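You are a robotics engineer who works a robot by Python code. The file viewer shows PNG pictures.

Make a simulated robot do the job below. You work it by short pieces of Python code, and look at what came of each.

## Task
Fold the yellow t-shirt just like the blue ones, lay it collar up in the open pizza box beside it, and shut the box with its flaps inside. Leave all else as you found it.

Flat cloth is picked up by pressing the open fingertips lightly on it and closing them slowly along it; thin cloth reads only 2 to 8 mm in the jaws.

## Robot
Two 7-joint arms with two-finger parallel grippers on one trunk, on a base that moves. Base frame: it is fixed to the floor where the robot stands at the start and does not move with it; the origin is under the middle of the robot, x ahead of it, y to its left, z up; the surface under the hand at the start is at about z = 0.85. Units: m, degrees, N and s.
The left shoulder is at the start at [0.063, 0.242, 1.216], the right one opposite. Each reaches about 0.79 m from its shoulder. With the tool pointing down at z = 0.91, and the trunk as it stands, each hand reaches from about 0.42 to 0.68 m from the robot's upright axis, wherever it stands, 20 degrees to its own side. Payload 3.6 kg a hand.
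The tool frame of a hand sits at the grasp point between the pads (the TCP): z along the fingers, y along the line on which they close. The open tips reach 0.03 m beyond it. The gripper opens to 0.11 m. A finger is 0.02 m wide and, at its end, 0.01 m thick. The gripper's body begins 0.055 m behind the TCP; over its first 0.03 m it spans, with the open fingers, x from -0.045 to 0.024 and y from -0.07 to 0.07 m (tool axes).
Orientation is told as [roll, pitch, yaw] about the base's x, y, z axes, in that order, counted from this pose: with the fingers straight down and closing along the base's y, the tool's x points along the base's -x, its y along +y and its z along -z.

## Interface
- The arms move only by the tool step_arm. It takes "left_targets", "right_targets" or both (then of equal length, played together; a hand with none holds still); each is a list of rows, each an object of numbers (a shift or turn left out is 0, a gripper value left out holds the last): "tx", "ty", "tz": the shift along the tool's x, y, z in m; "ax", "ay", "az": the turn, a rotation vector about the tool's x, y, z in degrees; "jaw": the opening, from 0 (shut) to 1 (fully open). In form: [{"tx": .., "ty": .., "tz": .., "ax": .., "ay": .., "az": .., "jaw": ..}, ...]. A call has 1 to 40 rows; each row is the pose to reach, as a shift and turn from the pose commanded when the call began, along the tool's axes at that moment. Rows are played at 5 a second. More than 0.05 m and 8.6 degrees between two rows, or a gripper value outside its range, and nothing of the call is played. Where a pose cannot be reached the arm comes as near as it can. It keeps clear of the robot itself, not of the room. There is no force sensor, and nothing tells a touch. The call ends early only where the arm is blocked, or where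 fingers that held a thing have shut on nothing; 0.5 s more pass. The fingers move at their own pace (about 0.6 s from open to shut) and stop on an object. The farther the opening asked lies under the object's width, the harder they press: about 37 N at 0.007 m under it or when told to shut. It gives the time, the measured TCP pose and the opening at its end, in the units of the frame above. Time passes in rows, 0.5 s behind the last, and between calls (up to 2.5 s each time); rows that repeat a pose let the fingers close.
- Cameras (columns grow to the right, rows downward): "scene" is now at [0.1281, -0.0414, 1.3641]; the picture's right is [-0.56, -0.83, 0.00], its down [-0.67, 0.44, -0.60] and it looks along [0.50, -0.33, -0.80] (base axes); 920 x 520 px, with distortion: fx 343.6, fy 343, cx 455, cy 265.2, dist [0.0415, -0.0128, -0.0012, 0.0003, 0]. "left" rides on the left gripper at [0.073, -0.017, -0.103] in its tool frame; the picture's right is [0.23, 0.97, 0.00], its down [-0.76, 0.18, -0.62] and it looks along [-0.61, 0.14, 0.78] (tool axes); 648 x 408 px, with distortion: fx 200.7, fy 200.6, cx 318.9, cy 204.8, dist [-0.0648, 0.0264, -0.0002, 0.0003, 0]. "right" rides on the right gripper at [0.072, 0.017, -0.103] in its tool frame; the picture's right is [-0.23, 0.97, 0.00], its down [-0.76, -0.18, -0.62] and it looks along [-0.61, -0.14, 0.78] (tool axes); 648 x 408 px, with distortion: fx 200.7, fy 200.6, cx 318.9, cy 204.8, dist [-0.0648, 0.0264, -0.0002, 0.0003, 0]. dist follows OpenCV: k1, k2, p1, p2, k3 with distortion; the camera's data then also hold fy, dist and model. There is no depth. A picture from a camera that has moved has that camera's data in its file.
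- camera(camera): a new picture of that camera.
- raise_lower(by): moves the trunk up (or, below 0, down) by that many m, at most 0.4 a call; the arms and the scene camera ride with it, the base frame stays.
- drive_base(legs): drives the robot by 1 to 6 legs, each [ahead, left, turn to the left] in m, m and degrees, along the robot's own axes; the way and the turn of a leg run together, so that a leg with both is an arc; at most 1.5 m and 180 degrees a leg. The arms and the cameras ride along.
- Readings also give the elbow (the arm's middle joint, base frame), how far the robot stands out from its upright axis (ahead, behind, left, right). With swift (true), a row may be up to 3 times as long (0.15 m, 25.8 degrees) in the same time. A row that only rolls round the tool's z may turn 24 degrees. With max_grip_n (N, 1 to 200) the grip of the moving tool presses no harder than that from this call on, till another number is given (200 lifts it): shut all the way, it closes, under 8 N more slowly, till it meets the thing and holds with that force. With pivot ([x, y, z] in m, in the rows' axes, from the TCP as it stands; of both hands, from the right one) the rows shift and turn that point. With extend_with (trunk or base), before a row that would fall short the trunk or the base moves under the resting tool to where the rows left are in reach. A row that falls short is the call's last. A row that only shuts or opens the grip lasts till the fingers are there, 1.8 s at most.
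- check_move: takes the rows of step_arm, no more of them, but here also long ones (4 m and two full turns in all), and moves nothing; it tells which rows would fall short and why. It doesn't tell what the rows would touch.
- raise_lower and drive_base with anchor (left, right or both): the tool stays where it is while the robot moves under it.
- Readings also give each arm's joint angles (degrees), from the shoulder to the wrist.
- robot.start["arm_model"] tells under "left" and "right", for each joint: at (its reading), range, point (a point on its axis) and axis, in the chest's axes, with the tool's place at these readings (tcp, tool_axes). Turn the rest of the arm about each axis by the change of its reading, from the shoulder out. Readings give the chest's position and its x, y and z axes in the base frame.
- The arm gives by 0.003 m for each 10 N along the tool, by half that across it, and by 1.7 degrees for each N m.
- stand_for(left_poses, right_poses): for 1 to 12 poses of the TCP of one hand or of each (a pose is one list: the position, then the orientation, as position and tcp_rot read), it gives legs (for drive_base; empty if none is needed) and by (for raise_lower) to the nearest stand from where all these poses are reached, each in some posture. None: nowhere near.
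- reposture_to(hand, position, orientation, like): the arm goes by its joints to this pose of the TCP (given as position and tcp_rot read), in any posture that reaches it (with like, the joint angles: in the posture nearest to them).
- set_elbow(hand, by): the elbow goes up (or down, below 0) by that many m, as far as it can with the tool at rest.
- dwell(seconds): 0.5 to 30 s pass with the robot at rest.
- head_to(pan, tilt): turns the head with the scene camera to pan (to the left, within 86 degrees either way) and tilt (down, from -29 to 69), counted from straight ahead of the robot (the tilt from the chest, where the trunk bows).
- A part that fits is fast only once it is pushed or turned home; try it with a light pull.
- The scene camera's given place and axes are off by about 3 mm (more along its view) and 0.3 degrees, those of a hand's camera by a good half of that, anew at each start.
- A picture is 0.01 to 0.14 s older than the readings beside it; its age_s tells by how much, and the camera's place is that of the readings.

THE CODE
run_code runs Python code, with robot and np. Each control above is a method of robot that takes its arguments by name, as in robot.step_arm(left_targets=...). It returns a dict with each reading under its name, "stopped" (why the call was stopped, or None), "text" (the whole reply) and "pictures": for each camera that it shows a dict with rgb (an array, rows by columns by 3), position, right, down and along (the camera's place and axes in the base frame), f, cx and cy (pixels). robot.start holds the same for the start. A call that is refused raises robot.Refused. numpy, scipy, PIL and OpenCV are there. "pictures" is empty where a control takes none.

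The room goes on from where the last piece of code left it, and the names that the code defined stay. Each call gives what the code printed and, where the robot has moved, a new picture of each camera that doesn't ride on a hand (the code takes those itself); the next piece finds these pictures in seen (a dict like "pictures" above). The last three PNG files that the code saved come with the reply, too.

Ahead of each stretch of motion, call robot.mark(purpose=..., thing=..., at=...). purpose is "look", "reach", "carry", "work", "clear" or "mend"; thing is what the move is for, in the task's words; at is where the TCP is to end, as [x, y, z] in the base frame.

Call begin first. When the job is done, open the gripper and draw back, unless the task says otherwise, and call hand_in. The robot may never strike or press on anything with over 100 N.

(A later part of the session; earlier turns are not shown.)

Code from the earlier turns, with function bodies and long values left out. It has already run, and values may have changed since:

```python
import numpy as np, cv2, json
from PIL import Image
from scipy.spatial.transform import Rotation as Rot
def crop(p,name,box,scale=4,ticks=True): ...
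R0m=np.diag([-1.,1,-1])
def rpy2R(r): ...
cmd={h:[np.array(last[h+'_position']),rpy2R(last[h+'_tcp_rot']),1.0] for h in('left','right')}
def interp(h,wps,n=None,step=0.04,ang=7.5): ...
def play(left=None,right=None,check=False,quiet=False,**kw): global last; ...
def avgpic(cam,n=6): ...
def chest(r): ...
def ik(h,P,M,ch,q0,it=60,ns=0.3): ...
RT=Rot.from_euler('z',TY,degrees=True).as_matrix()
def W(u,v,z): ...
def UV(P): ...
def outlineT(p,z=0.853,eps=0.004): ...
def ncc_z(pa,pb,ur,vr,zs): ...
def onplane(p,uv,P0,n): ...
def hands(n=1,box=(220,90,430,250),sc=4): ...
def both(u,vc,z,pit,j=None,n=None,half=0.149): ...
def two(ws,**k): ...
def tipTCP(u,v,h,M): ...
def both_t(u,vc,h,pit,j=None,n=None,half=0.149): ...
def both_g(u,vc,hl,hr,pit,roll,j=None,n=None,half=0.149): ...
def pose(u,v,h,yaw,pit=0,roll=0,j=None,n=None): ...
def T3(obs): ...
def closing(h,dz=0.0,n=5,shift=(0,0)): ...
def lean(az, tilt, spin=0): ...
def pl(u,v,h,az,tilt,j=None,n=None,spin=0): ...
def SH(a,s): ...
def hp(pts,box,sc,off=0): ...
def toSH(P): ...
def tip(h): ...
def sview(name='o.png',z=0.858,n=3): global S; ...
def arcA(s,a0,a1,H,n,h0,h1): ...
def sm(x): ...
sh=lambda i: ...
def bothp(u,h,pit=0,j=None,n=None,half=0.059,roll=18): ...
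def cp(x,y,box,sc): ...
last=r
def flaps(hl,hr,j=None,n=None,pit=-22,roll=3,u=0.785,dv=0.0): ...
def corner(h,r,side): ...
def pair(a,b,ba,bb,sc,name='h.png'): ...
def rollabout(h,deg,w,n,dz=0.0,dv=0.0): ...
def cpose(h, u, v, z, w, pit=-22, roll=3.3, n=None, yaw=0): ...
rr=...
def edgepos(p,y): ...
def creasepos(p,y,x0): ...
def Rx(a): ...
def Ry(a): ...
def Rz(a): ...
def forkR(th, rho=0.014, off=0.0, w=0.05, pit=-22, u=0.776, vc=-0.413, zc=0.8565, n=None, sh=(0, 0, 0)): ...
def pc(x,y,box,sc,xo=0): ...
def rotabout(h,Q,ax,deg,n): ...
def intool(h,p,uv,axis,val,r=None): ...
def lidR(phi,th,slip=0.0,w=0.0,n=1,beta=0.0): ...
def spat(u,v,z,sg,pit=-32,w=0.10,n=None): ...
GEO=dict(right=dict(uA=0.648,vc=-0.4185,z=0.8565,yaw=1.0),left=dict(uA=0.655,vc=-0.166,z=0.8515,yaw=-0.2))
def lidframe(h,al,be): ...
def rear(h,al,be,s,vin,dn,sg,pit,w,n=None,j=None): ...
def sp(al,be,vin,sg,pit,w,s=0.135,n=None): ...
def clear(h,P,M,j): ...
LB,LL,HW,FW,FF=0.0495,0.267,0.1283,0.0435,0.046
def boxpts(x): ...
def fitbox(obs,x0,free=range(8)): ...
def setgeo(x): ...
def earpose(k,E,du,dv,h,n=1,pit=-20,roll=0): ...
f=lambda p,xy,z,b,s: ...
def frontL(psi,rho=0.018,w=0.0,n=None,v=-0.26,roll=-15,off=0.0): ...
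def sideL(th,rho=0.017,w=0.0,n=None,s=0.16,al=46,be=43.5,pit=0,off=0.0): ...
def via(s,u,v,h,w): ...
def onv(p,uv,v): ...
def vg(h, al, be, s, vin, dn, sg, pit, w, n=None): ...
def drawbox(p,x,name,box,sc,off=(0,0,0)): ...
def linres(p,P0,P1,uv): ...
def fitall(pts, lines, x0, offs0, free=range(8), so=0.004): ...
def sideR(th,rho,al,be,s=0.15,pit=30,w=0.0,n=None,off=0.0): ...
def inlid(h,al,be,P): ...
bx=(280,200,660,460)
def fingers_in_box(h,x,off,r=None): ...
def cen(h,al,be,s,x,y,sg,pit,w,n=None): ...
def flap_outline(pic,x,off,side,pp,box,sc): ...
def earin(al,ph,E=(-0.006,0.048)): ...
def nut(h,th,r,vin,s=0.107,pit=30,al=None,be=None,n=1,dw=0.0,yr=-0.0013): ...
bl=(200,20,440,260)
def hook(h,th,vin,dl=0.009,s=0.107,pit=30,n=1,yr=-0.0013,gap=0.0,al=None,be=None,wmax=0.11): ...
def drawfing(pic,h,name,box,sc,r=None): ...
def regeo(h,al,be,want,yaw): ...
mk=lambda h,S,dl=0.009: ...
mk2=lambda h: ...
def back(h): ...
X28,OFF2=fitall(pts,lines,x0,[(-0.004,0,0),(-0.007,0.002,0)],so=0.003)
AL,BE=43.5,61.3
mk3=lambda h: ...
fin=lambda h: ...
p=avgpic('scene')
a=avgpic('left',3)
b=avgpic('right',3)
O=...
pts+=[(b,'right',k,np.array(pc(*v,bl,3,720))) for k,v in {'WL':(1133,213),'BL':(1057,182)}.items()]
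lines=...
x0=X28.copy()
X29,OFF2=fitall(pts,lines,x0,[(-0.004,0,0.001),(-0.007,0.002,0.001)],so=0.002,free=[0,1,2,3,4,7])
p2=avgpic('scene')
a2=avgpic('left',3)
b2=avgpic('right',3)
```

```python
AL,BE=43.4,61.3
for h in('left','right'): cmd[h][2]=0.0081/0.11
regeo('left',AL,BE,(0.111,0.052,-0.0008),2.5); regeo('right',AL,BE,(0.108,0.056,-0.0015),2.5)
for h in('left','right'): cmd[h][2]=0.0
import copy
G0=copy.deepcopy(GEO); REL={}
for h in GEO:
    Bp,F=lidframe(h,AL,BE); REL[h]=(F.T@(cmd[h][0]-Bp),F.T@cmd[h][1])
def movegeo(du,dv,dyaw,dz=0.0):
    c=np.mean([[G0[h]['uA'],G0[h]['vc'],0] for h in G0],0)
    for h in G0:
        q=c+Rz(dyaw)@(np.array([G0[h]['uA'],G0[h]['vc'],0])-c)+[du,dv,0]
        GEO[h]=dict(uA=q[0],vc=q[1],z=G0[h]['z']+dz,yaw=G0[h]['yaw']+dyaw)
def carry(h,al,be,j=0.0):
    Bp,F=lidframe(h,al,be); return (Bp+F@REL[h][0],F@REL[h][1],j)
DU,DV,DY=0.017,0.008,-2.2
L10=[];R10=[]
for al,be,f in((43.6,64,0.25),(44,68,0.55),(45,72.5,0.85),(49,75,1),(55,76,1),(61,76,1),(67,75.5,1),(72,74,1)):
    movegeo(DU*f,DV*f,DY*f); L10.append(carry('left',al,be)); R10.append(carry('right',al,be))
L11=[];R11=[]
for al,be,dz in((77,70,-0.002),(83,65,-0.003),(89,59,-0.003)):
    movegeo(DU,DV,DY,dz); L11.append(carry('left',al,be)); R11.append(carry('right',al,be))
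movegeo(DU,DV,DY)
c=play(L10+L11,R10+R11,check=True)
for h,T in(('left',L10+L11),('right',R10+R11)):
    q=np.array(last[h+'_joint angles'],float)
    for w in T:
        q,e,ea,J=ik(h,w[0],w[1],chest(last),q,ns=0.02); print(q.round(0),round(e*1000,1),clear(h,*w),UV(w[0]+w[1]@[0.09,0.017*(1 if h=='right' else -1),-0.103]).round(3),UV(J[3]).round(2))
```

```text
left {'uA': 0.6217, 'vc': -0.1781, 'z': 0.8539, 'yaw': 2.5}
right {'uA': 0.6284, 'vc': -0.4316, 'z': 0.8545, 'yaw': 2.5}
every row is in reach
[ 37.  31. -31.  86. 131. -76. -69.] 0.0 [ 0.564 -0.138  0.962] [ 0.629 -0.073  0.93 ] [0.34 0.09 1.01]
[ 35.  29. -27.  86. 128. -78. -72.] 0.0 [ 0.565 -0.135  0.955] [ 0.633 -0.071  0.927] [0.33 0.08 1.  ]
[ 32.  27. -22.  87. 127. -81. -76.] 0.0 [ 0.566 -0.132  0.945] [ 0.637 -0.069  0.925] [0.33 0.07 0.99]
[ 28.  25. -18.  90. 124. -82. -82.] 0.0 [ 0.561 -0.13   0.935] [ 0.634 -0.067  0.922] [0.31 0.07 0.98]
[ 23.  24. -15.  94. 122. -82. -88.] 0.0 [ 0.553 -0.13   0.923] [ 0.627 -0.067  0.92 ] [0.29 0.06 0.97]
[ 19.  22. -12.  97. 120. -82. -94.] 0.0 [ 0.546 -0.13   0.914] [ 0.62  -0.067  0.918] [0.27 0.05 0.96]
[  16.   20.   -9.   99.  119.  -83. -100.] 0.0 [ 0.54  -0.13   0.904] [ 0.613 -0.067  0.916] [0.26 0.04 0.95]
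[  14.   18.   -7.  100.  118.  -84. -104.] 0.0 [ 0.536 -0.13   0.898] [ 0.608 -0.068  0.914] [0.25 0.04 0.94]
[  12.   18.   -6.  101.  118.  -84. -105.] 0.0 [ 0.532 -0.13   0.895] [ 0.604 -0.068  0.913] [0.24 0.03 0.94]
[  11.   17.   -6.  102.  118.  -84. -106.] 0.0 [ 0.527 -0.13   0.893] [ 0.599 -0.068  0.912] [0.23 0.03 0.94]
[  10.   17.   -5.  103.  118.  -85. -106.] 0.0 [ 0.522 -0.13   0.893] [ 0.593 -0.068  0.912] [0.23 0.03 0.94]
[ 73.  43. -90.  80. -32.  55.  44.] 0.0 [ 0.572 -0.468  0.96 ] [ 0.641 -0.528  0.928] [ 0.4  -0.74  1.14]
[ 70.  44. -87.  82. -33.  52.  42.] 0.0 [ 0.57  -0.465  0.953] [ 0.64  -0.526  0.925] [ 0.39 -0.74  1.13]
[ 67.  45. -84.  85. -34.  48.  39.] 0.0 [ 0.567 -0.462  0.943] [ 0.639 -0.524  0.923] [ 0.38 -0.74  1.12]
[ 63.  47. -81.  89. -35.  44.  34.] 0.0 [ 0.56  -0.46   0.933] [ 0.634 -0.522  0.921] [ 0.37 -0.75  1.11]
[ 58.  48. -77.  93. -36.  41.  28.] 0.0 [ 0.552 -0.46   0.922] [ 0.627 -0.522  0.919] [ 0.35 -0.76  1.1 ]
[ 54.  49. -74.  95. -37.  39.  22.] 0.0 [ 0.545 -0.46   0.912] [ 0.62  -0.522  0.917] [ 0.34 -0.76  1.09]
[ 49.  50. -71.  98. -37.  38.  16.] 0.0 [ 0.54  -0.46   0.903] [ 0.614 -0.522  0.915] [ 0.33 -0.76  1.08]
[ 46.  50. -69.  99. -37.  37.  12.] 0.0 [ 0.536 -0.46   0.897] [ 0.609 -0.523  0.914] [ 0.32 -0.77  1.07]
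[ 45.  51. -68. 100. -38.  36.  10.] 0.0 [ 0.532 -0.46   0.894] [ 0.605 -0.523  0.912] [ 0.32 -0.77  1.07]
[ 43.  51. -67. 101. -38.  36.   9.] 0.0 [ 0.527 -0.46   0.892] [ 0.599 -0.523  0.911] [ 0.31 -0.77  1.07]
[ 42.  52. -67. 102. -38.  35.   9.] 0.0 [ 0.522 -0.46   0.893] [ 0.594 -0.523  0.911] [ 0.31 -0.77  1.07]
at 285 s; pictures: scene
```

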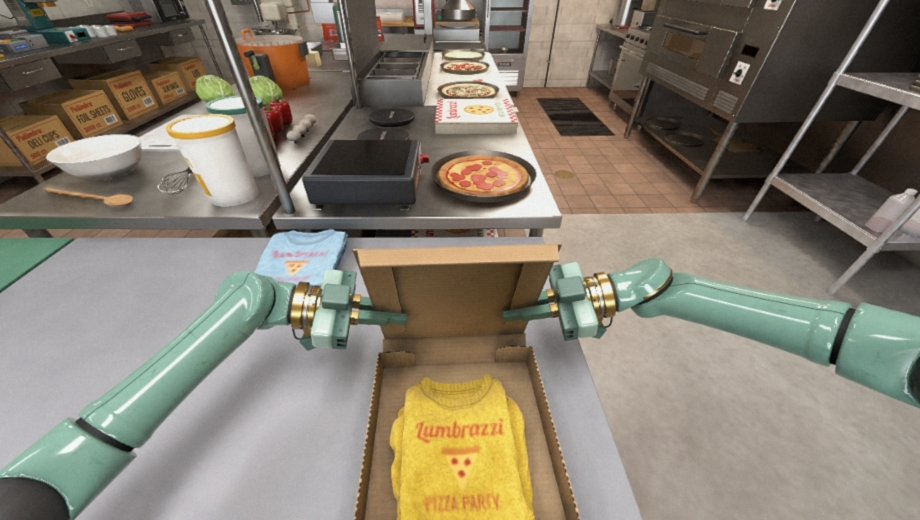

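```python
robot.mark(purpose='work',thing='pizza box lid',at=[float(x) for x in R10[-1][0]])
r=play(L10,R10)
p=avgpic('scene'); crop(p,'s.png',(280,280,660,520),3)
a=avgpic('left',3); b=avgpic('right',3); Image.fromarray(np.hstack([a['rgb'],b['rgb']])).save('g.png'); pair(a,b,(200,0,440,240),(200,0,440,240),3)
```

```text
t 287.7 stopped None
  left [0.5509, -0.2345, 0.9602] [78.8, -32.2, -166.5] w 0.0081 q [17.1, 30.3, -19.8, 99.7, 124.1, -68.1, -111.9] elb [0.2621, 0.069, 0.971]
  right [0.5343, -0.4427, 0.9614] [-79.3, -32.3, 157.5] w 0.0081 q [50.8, 51.3, -75.2, 99.3, -29.4, 34.4, 6.8] elb [0.2659, -0.7929, 1.0869]
  base [0.0877, -0.3066, -4.9] chest [0.13, -0.3114, 1.2375] [0.9906, -0.0866, -0.1062] trunk [-0.351, 0.412] out [0.5, 0.31, 0.46, 0.54]
  err left [ 0.4  0.2 -0. ] mm 0.4 deg
  err right [0.7 0.2 1.7] mm 0.4 deg
at 288 s; pictures: scene, s.png, g.png, h.png
```

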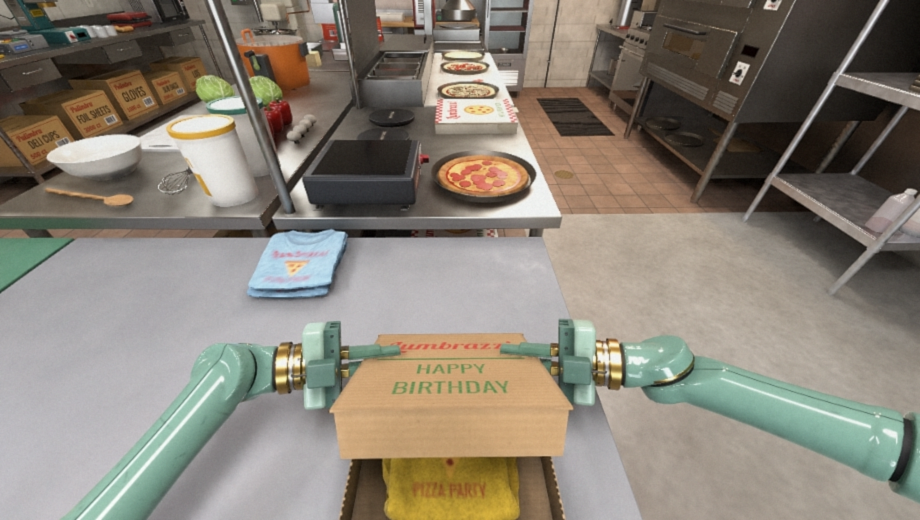

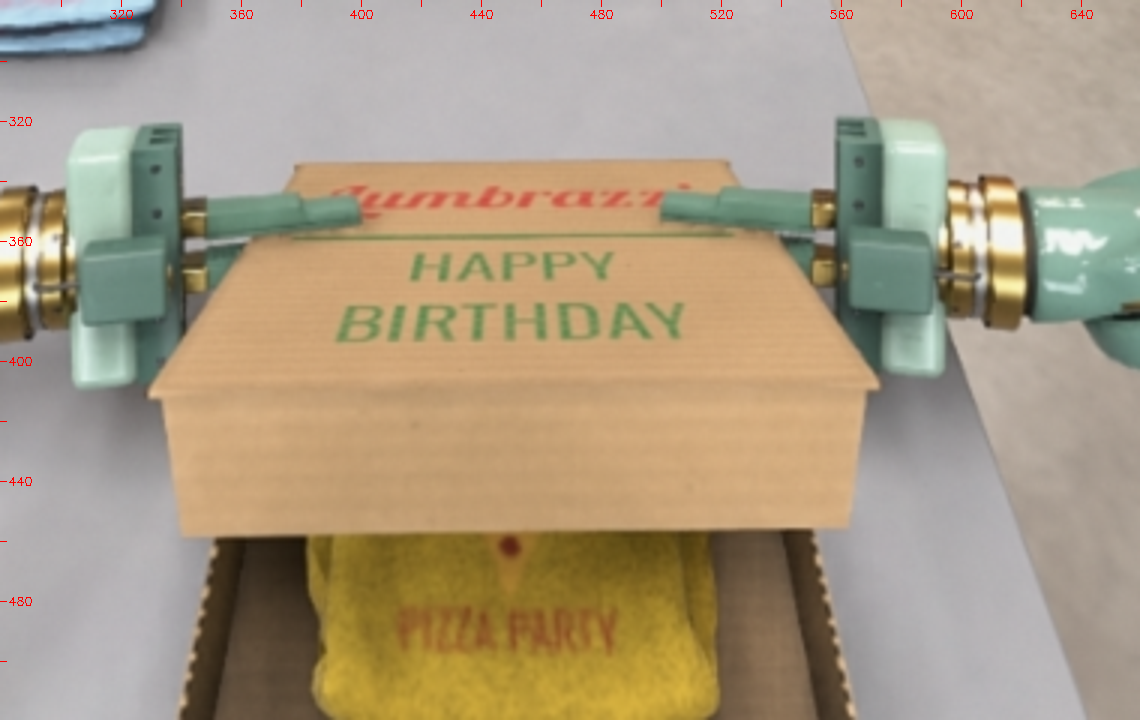

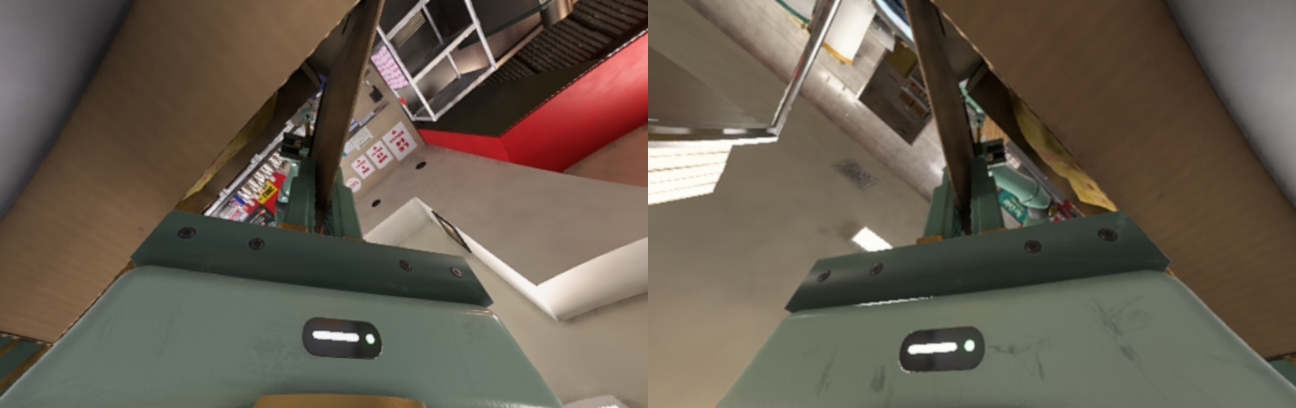

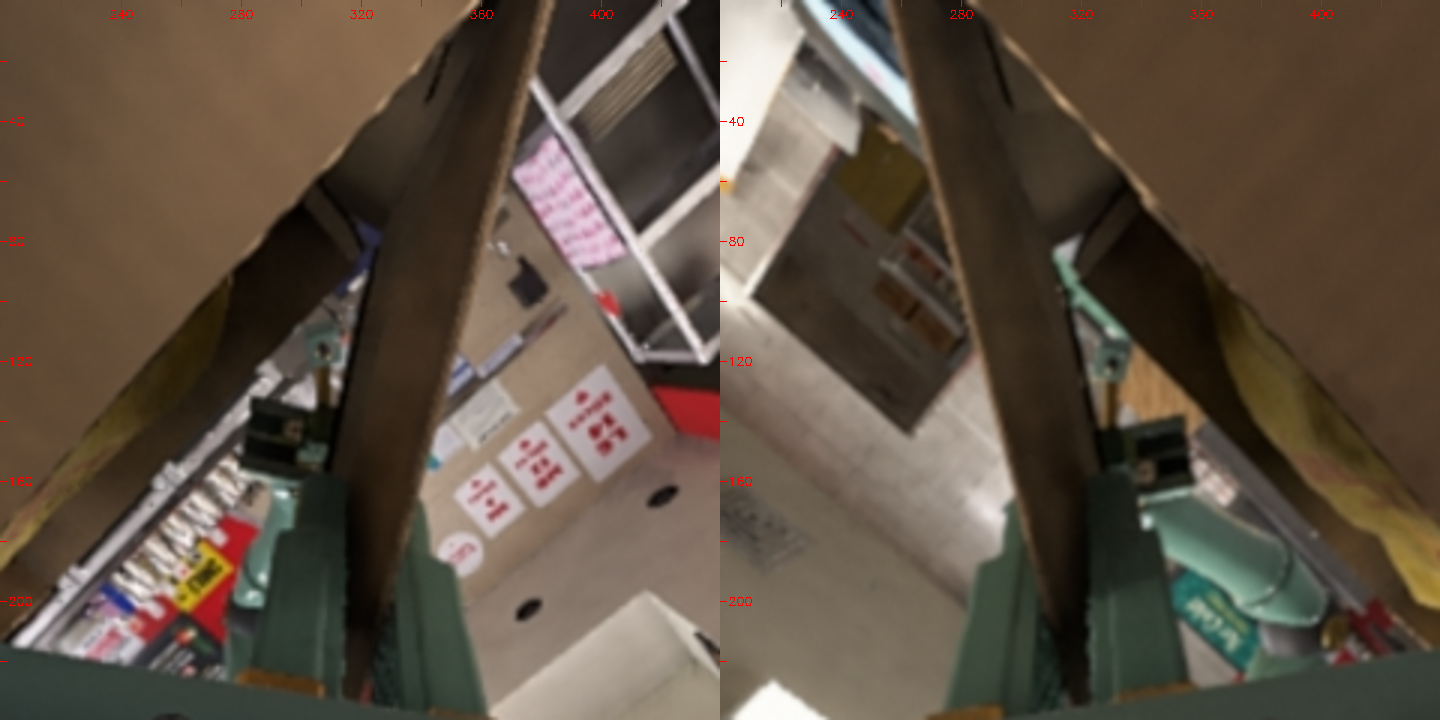

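```python
bx2=(280,280,660,520); bh=(200,0,440,240)
O={'CL':(148,397),'CR':(880,387),'EL':(183,536),'ER':(848,526),'BL':(296,165),'BR':(729,160)}
pts=[(p,'scene',k,np.array(pc(*v,bx2,3))) for k,v in O.items()]
pts+=[(a,'left',k,np.array(pc(*v,bh,3))) for k,v in {'WR':(365,265),'BR':(382,237)}.items()]
pts+=[(b,'right',k,np.array(pc(*v,bh,3,720))) for k,v in {'WL':(1078,275),'BL':(1053,250)}.items()]
lines=[(p,'scene','WL','TL',np.array(pc(183,710,bx2,3))),(p,'scene','WR','TR',np.array(pc(853,710,bx2,3)))]
lines+=[(a,'left','NL','cL',np.array(pc(*v,bh,3))) for v in((546,20),(462,300),(375,630))]+[(b,'right','NR','cR',np.array(pc(*v,bh,3,720))) for v in((898,20),(972,300),(1062,640))]
lines+=[(a,'left','WR','TR',np.array(pc(20,628,bh,3))),(b,'right','WL','TL',np.array(pc(1425,640,bh,3,720)))]
x0=X29.copy(); x0[:5]=[0.648,-0.298,0.3,72,74]
X30,OFF2=fitall(pts,lines,x0,[(-0.004,0,0.001),(-0.007,0.002,0.002)],so=0.002,free=[0,1,2,3,4,7])
fingers_in_box('left',X30,OFF2[0]); fingers_in_box('right',X30,OFF2[1])
g=lambda q:dict(q,rgb=np.clip((q['rgb']/255.)**0.55*255,0,255).astype(np.uint8))
a=avgpic('left',6); b=avgpic('right',6)
drawbox(g(a),X30,'h.png',(270,40,370,140),8,OFF2[0]); drawbox(g(b),X30,'g.png',(270,40,370,140),8,OFF2[1])
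Image.fromarray(np.hstack([np.array(Image.open('h.png')),np.array(Image.open('g.png'))])).save('h.png')
```

```text
uA 0.6507 v0 -0.2982 yaw 0.2 alpha 75.6 beta 70.3 (phi 145.9) L 174.0 R 174.0 front 70.8 tilt 0.0 rms 1.29 offs mm [ -5.    1.4   1.2 -10.3   2.5   4.4]
left rear [([0.109, 0.0536, -0.0009], 'r 0.0536 ang -179.1'), ([0.0897, 0.0484, -0.0011], 'r 0.0484 ang -178.7')]
left front [([0.109, 0.0534, 0.0072], 'r 0.0538 ang 172.3'), ([0.0897, 0.0482, 0.007], 'r 0.0487 ang 171.7')]
right rear [([0.104, 0.0564, -0.002], 'r 0.0565 ang -178.0'), ([0.0847, 0.0512, -0.0022], 'r 0.0512 ang -177.6')]
right front [([0.104, 0.0563, 0.0061], 'r 0.0567 ang 173.8'), ([0.0847, 0.0511, 0.0059], 'r 0.0514 ang 173.4')]
at 288 s; pictures: g.png, h.png
```

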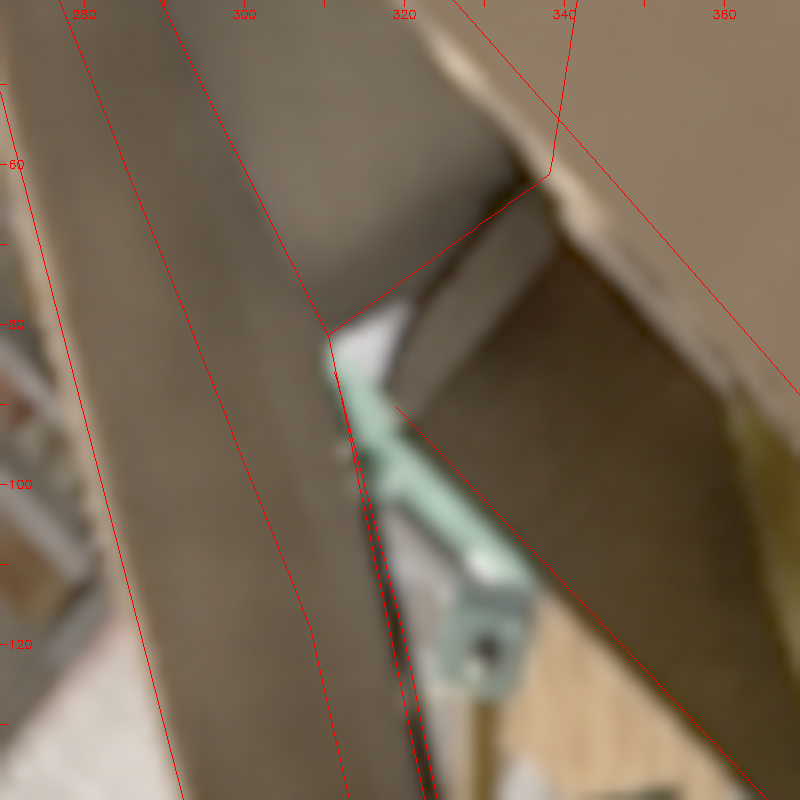

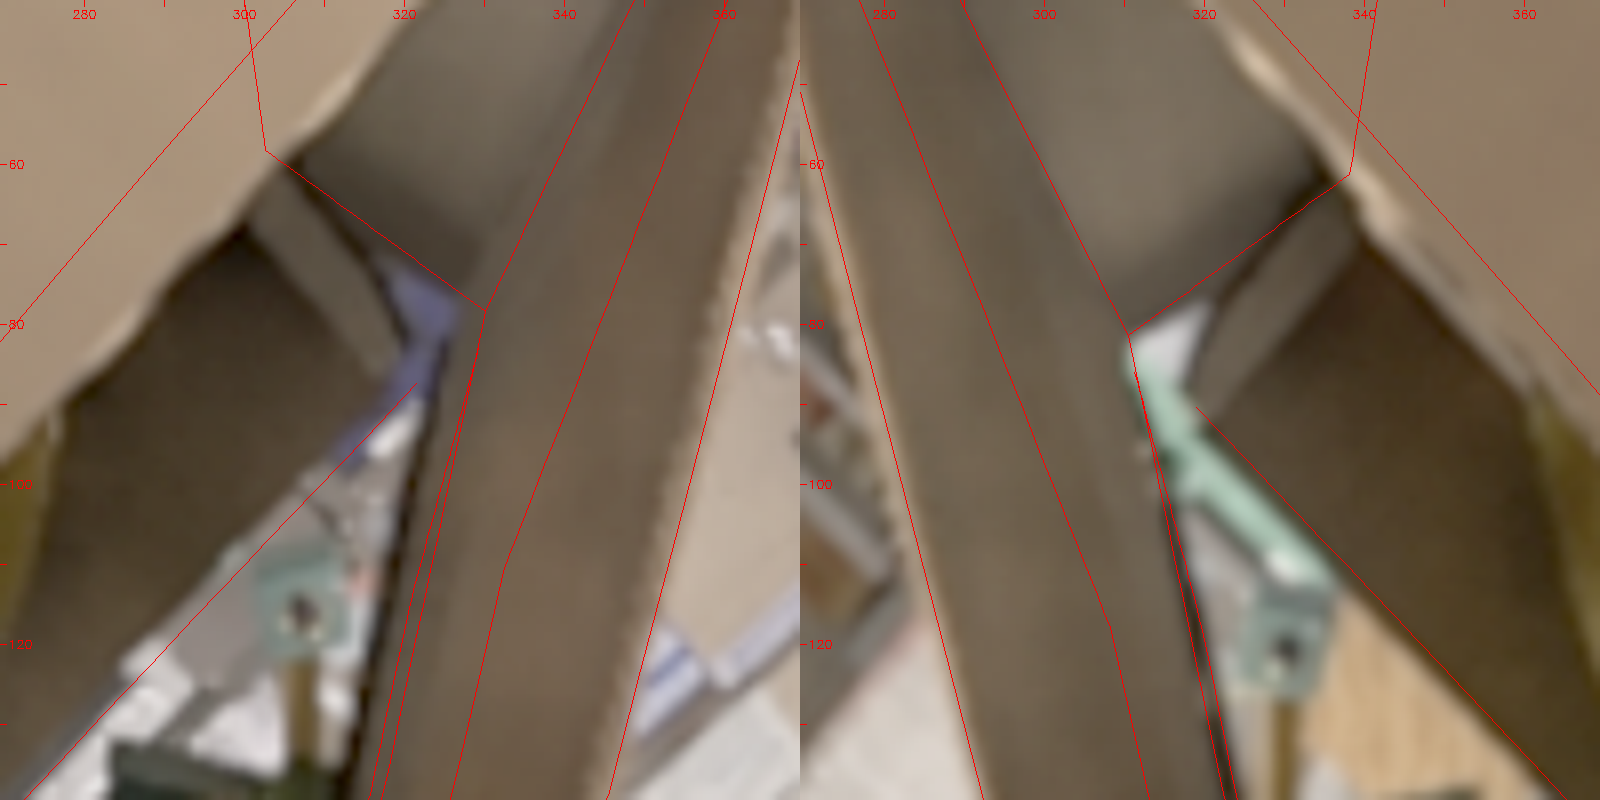

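```python
L11=[];R11=[]
for al,be,dz in((76,70.5,-0.0015),(82.5,65,-0.002),(89,59,-0.002)):
    movegeo(DU,DV,DY,dz); L11.append(carry('left',al,be)); R11.append(carry('right',al,be))
robot.mark(purpose='work',thing='pizza box lid',at=[float(x) for x in R11[-1][0]])
r=play(L11,R11)
p=avgpic('scene'); crop(p,'s.png',bx2,3)
a=avgpic('left',6); b=avgpic('right',6); pair(g(a),g(b),(270,40,370,140),(270,40,370,140),7)
```

```text
t 288.7 stopped None
  left [0.5344, -0.2335, 0.9573] [79.5, -30.4, -166.8] w 0.0081 q [13.5, 30.5, -18.5, 102.9, 123.2, -67.1, -114.2] elb [0.246, 0.0721, 0.968]
  right [0.5181, -0.4415, 0.9587] [-80.1, -30.4, 158.0] w 0.0081 q [47.6, 52.7, -73.6, 102.3, -29.0, 32.7, 3.8] elb [0.254, -0.797, 1.083]
  base [0.0877, -0.3066, -4.9] chest [0.1299, -0.3114, 1.2374] [0.9906, -0.0866, -0.1061] trunk [-0.351, 0.412] out [0.49, 0.31, 0.46, 0.55]
  err left [ 0.4 -0.  -0.1] mm 0.3 deg
  err right [1.  0.2 1.7] mm 0.4 deg
at 289 s; pictures: scene, s.png, h.png
```

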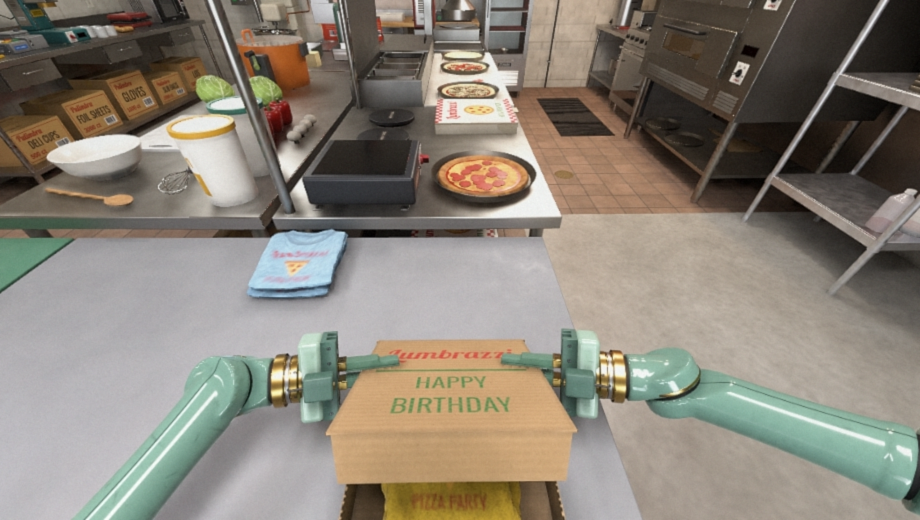

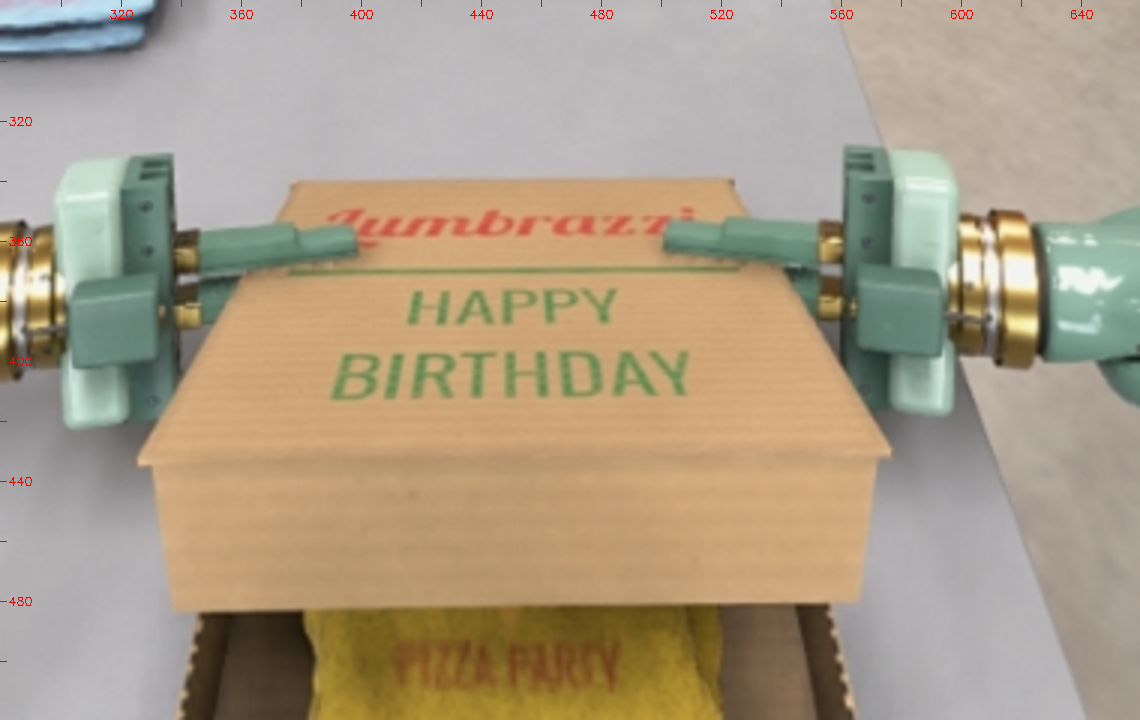

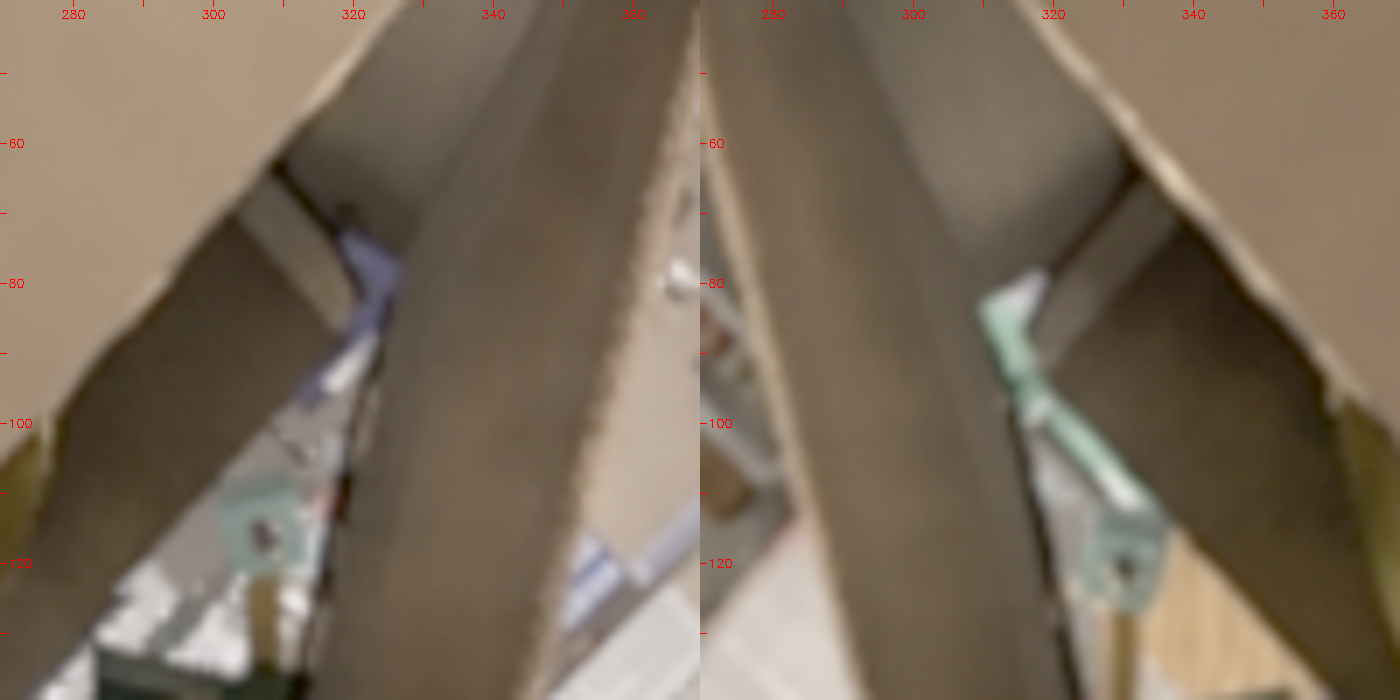

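```python
def rerr(h):
    M=rpy2R(last[h+'_tcp_rot']); return (RT.T@(np.array(last[h+'_position'])-cmd[h][0])*1000).round(1),(RT.T@Rot.from_matrix(M@cmd[h][1].T).as_rotvec(degrees=True)).round(2)
print(rerr('left'),rerr('right'))
L12=[];R12=[]
for du,dz in((0,-0.0045),(-0.001,-0.0065),(-0.006,-0.0065),(-0.011,-0.006)):
    movegeo(DU+du,DV,DY,dz); L12.append(carry('left',89,59)); R12.append(carry('right',89,59))
robot.mark(purpose='work',thing='pizza box lid',at=[float(x) for x in R12[-1][0]])
r=play(L12,R12,max_grip_n=28)
print(rerr('left'),rerr('right'))
p=avgpic('scene'); crop(p,'s.png',bx2,3)
a=avgpic('left',6); b=avgpic('right',6); pair(g(a),g(b),(270,40,370,140),(270,40,370,140),7)
```

```text
(array([ 0.4,  0. , -0.1]), array([ 0.28,  0.07, -0.2 ])) (array([0.9, 0.3, 1.7]), array([ 0.08, -0.09, -0.36]))
t 289.8 stopped None
  left [0.5236, -0.2324, 0.9529] [79.9, -29.8, -166.8] w 0.0081 q [10.9, 30.5, -17.7, 104.5, 122.8, -66.5, -115.7] elb [0.2339, 0.0741, 0.9649]
  right [0.5082, -0.4405, 0.956] [-80.6, -29.7, 158.3] w 0.0078 q [45.5, 53.4, -72.7, 103.8, -28.7, 32.1, 2.0] elb [0.2469, -0.7989, 1.08]
  base [0.0877, -0.3066, -4.9] chest [0.1297, -0.3113, 1.2375] [0.9906, -0.0866, -0.1059] trunk [-0.351, 0.412] out [0.48, 0.31, 0.46, 0.55]
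  err left [ 0.6  0.2 -0.5] mm 0.6 deg
  err right [2.  0.3 3. ] mm 1.0 deg
(array([ 0.6,  0.3, -0.5]), array([ 0.13, -0.61,  0.  ])) (array([2. , 0.5, 3. ]), array([ 0.29, -0.88, -0.31]))
at 290 s; pictures: scene, s.png, h.png
```

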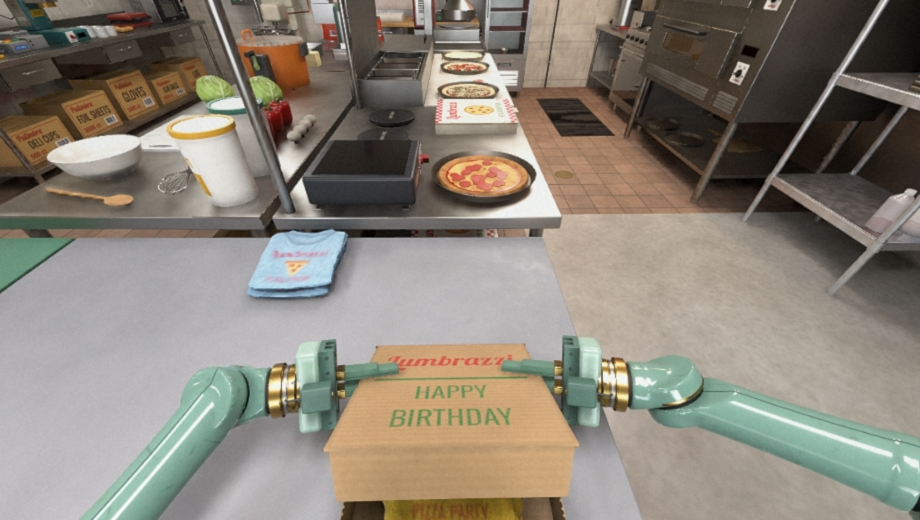

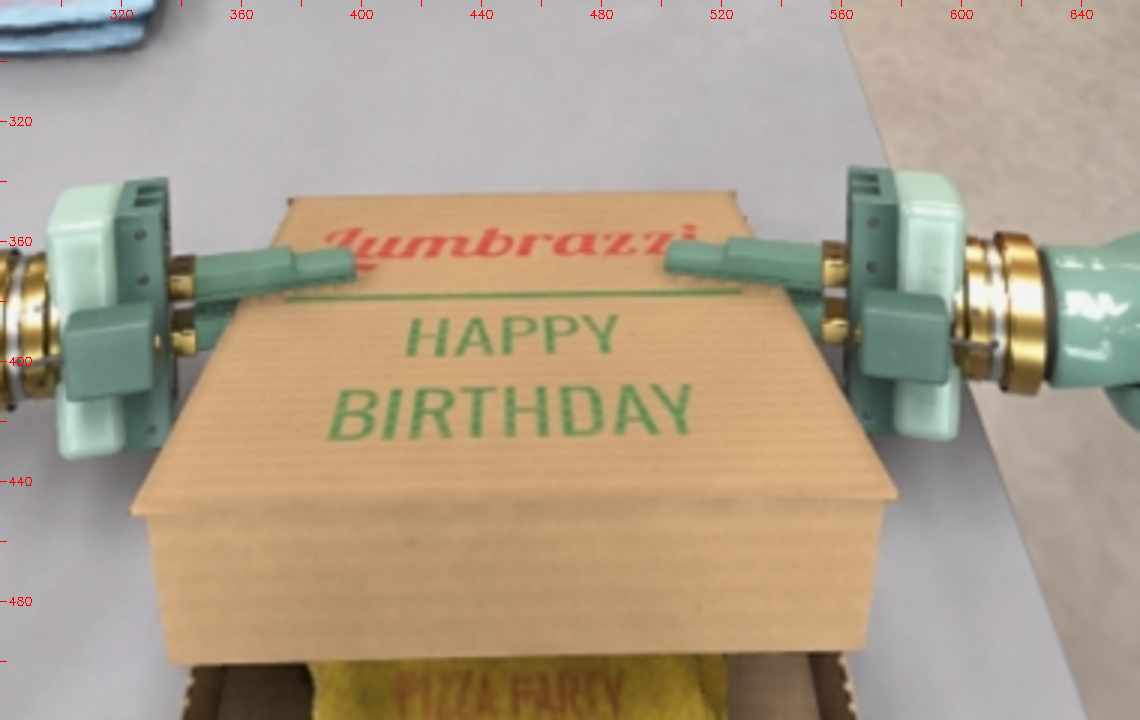

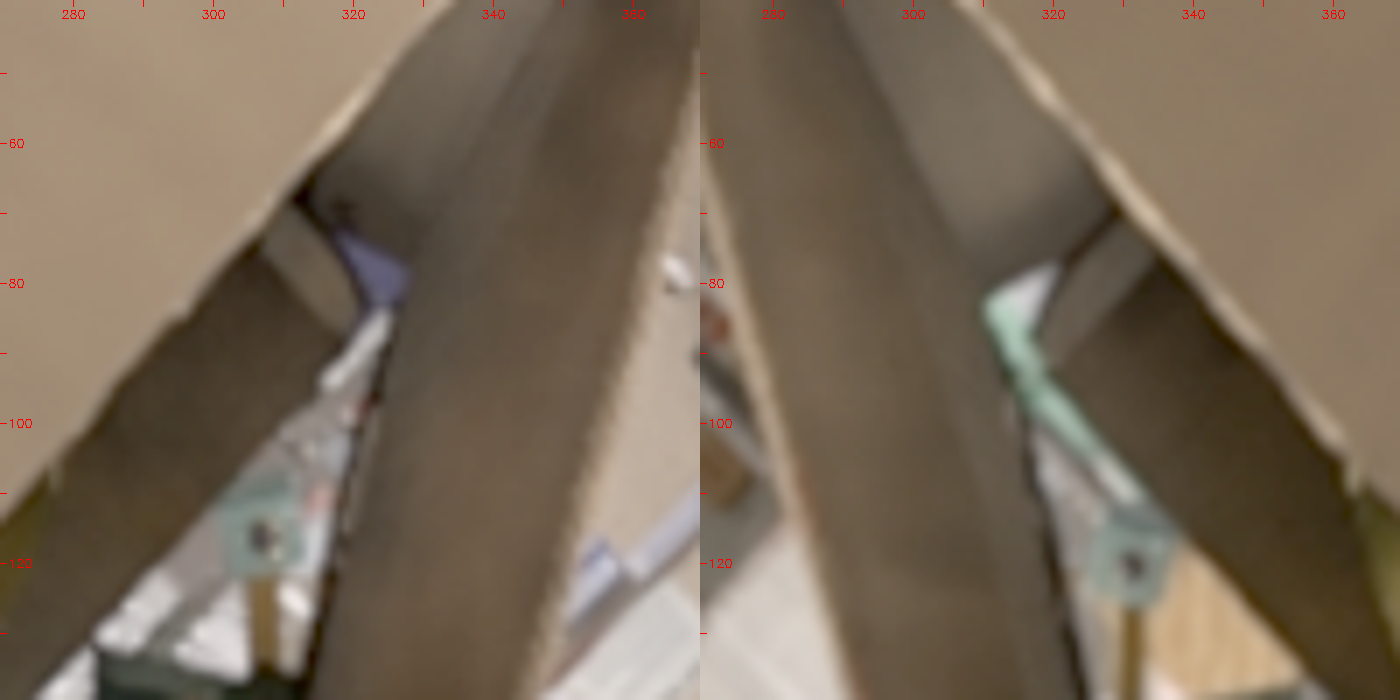

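```python
O={'CL':(132,513),'CR':(898,497),'EL':(170,663),'ER':(864,650),'BL':(289,200),'BR':(736,192)}
pts=[(p,'scene',k,np.array(pc(*v,bx2,3))) for k,v in O.items()]
pts+=[(a,'left','WR',np.array([320.5,86.5])),(a,'left','BR',np.array([328.3,78.5])),(b,'right','WL',np.array([318,90.5])),(b,'right','BL',np.array([309.8,82.5]))]
lines=[(p,'scene','WL','TL',np.array(pc(184,712,bx2,3))),(p,'scene','WR','TR',np.array(pc(855,712,bx2,3)))]
x0=X30.copy(); x0[0]=0.624; x0[4]=74
X31,OFF2=fitall(pts,lines,x0,[(-0.005,0.001,0.001),(-0.009,0.002,0.004)],so=0.0015,free=[0,1,2,3,4,7])
fingers_in_box('left',X31,OFF2[0]); fingers_in_box('right',X31,OFF2[1])
Image.fromarray(np.hstack([g(a)['rgb'],g(b)['rgb']])).save('g.png')
FB=dict(uA=0.645,v0=-0.296,z=0.855,yaw=0.3)
def fframe(al,be):
    Bx=RT@Rz(FB['yaw']); A=W(FB['uA'],FB['v0'],FB['z']); Bp=A+Bx@Ry(-al)@[LB,0,0]; F=Bx@Ry(-al-be)
    return Bp+F@[LL,0,0],F
def fv(al,be,v,vin,dn,sg,pit,w,n=None,flip=False):
    C,F=fframe(al,be); Ff=np.column_stack([F[:,1],-F[:,0],F[:,2]]); M=Ff@Rx(90-sg)@Ry(-pit)@R0m
    Q=C+Ff@[v,vin,dn]; P=Q-M@np.array([0.01*float(np.clip(pit/9,-1,1)),-w/2,0.03])
    if flip: M=M@Rz(180)
    return (P,M,w/0.11)+((n,) if n else ())
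def fhook(al,be,th,vin,dl=0.009,v=0.07,pit=35,yr=-0.0013,gap=0.0,n=None,flip=False):
    t=np.radians(th); E=np.array([-FF*np.cos(t)-0.0013*np.sin(t),FF*np.sin(t)-0.0013*np.cos(t)]); D=np.array([vin,yr])-E
    ang=np.arccos(dl/np.linalg.norm(D))+np.arctan2(D[1],D[0]); w=D@[np.sin(ang),-np.cos(ang)]; fhook.last=(round(float(np.degrees(ang)),1),round(float(w),4))
    return fv(al,be,v,vin-gap,yr,-np.degrees(ang),pit,w,n,flip)
for pit in (25,40,55):
  for flip in (False,True):
    q=np.array(last['right_joint angles'],float); print('pit',pit,'flip',flip)
    for w in (fv(89,81,0.07,0.0,0.06,-45,pit,0.0,flip=flip),fhook(89,65,62,0.06,pit=pit,flip=flip),fhook(89,76,100,0.055,pit=pit,flip=flip),fv(89,90,0.07,0.02,0,-45,pit,0.03,flip=flip)):
        q,e,ea,J=ik('right',w[0],w[1],chest(last),q,ns=0.1,it=120); print('  ',q.round(0),round(e*1000,1),round(ea,1),'elb',UV(J[3]).round(2),'wr',UV(J[5]).round(2),'cam',UV(w[0]+w[1]@[0.08,0.017,-0.103]).round(2))
```

```text
uA 0.6267 v0 -0.2975 yaw 0.5 alpha 76.9 beta 72.1 (phi 149.0) L 174.0 R 174.0 front 70.0 tilt 0.0 rms 0.82 offs mm [-5.8  1.  -1.7 -8.7  2.   5. ]
left rear [([0.1075, 0.0534, -0.0022], 'r 0.0534 ang -177.6'), ([0.0882, 0.0482, -0.0022], 'r 0.0483 ang -177.4')]
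left front [([0.1075, 0.0532, 0.0059], 'r 0.0535 ang 173.7'), ([0.0882, 0.0481, 0.0059], 'r 0.0484 ang 173.0')]
right rear [([0.1035, 0.0567, -0.0006], 'r 0.0567 ang -179.4'), ([0.0842, 0.0515, -0.0006], 'r 0.0515 ang -179.3')]
right front [([0.1035, 0.0567, 0.0072], 'r 0.0571 ang 172.7'), ([0.0842, 0.0514, 0.0072], 'r 0.0519 ang 172.0')]
pit 25 flip False
   [  24.   11.  -85.  131.   25. -113.   24.] 0.0 0.0 elb [ 0.27 -0.58  0.94] wr [ 0.26 -0.31  1.06] cam [ 0.31 -0.35  0.96]
   [ 78.  13. -84. 126.  92. -96.  48.] 0.0 0.0 elb [ 0.47 -0.59  1.14] wr [ 0.39 -0.31  1.19] cam [ 0.39 -0.35  1.08]
   [  56.   10.  -95.  133.   50. -119.   51.] 0.0 0.0 elb [ 0.41 -0.57  1.03] wr [ 0.29 -0.31  1.1 ] cam [ 0.35 -0.35  1.  ]
   [  23.   12.  -87.  130.   12. -107.   19.] 0.0 0.0 elb [ 0.26 -0.58  0.94] wr [ 0.25 -0.31  1.04] cam [ 0.31 -0.35  0.95]
pit 25 flip True
   [ 114.  -23. -136.  133. -164.   88.   68.] 78.0 22.2 elb [ 0.44 -0.4   1.3 ] wr [ 0.28 -0.32  1.07] cam [ 0.29 -0.2   1.03]
   [ 106.   10. -106.  127. -127.   62.   15.] 0.0 0.0 elb [ 0.48 -0.57  1.28] wr [ 0.39 -0.31  1.19] cam [ 0.41 -0.2   1.15]
   [ 125.  -23. -132.  134. -164.   77.   67.] 31.3 10.3 elb [ 0.42 -0.4   1.36] wr [ 0.3  -0.31  1.11] cam [ 0.33 -0.2   1.08]
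   [ 114.  -23. -138.  134. -164.  100.   67.] 117.9 31.7 elb [ 0.44 -0.4   1.3 ] wr [ 0.29 -0.33  1.07] cam [ 0.29 -0.2   1.02]
pit 40 flip False
   [ 28.  24. -86. 134.  17. -82.  16.] 0.0 0.0 elb [ 0.29 -0.64  0.96] wr [ 0.27 -0.36  1.04] cam [ 0.33 -0.37  0.93]
   [ 60.  21. -73. 132.  79. -88.  33.] 0.0 0.0 elb [ 0.42 -0.63  1.07] wr [ 0.4  -0.36  1.17] cam [ 0.39 -0.37  1.05]
   [ 36.  22. -80. 137.  30. -89.  15.] 0.0 0.0 elb [ 0.32 -0.63  0.98] wr [ 0.31 -0.36  1.08] cam [ 0.37 -0.37  0.98]
   [ 18.  23. -79. 133.   6. -76.   1.] 0.0 0.0 elb [ 0.24 -0.64  0.94] wr [ 0.27 -0.36  1.02] cam [ 0.34 -0.37  0.93]
pit 40 flip True
   [ 117.  -23. -146.  144. -164.  108.   95.] 203.6 63.2 elb [ 0.44 -0.41  1.31] wr [ 0.28 -0.39  1.08] cam [ 0.29 -0.24  1.03]
   [  89.   23. -100.  132. -141.   58.   11.] 0.0 0.0 elb [ 0.47 -0.64  1.2 ] wr [ 0.4  -0.36  1.17] cam [ 0.41 -0.24  1.15]
   [ 134.  -23. -143.  144. -164.   94.  102.] 169.6 56.3 elb [ 0.41 -0.41  1.39] wr [ 0.31 -0.38  1.12] cam [ 0.33 -0.24  1.08]
   [ 114.  -23. -147.  144. -164.  118.   88.] 218.9 65.7 elb [ 0.45 -0.41  1.3 ] wr [ 0.27 -0.39  1.07] cam [ 0.29 -0.24  1.03]
pit 55 flip False
   [ 32.  34. -88. 132.   9. -49.   8.] 0.0 0.0 elb [ 0.29 -0.69  0.99] wr [ 0.3 -0.4  1. ] cam [ 0.35 -0.38  0.9 ]
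   [ 55.  31. -75. 134.  69. -61.  16.] 0.0 0.0 elb [ 0.39 -0.68  1.06] wr [ 0.4  -0.4   1.13] cam [ 0.4  -0.38  1.01]
   [ 31.  31. -74. 135.  28. -56.  -5.] 0.0 0.0 elb [ 0.29 -0.68  0.98] wr [ 0.33 -0.4   1.05] cam [ 0.39 -0.38  0.95]
   [ 16.  31. -73. 131.  11. -45. -16.] 0.0 0.0 elb [ 0.23 -0.68  0.96] wr [ 0.3 -0.4  1. ] cam [ 0.36 -0.38  0.9 ]
pit 55 flip True
   [  63.   27. -120.  132.   -7.  -58. -129.] 0.0 0.0 elb [ 0.41 -0.66  1.07] wr [ 0.3 -0.4  1. ] cam [ 0.3  -0.29  1.02]
   [  99.   27. -118.  134.   29.  -28. -119.] 0.0 0.0 elb [ 0.46 -0.66  1.24] wr [ 0.4  -0.4   1.13] cam [ 0.42 -0.28  1.14]
   [  76.   27. -118.  135.    2.  -56. -127.] 0.0 0.0 elb [ 0.44 -0.66  1.12] wr [ 0.33 -0.4   1.05] cam [ 0.34 -0.28  1.07]
   [  62.   27. -120.  131.  -12.  -60. -132.] 0.0 0.0 elb [ 0.4  -0.66  1.06] wr [ 0.3 -0.4  1. ] cam [ 0.3  -0.29  1.02]
at 290 s; pictures: g.png
```

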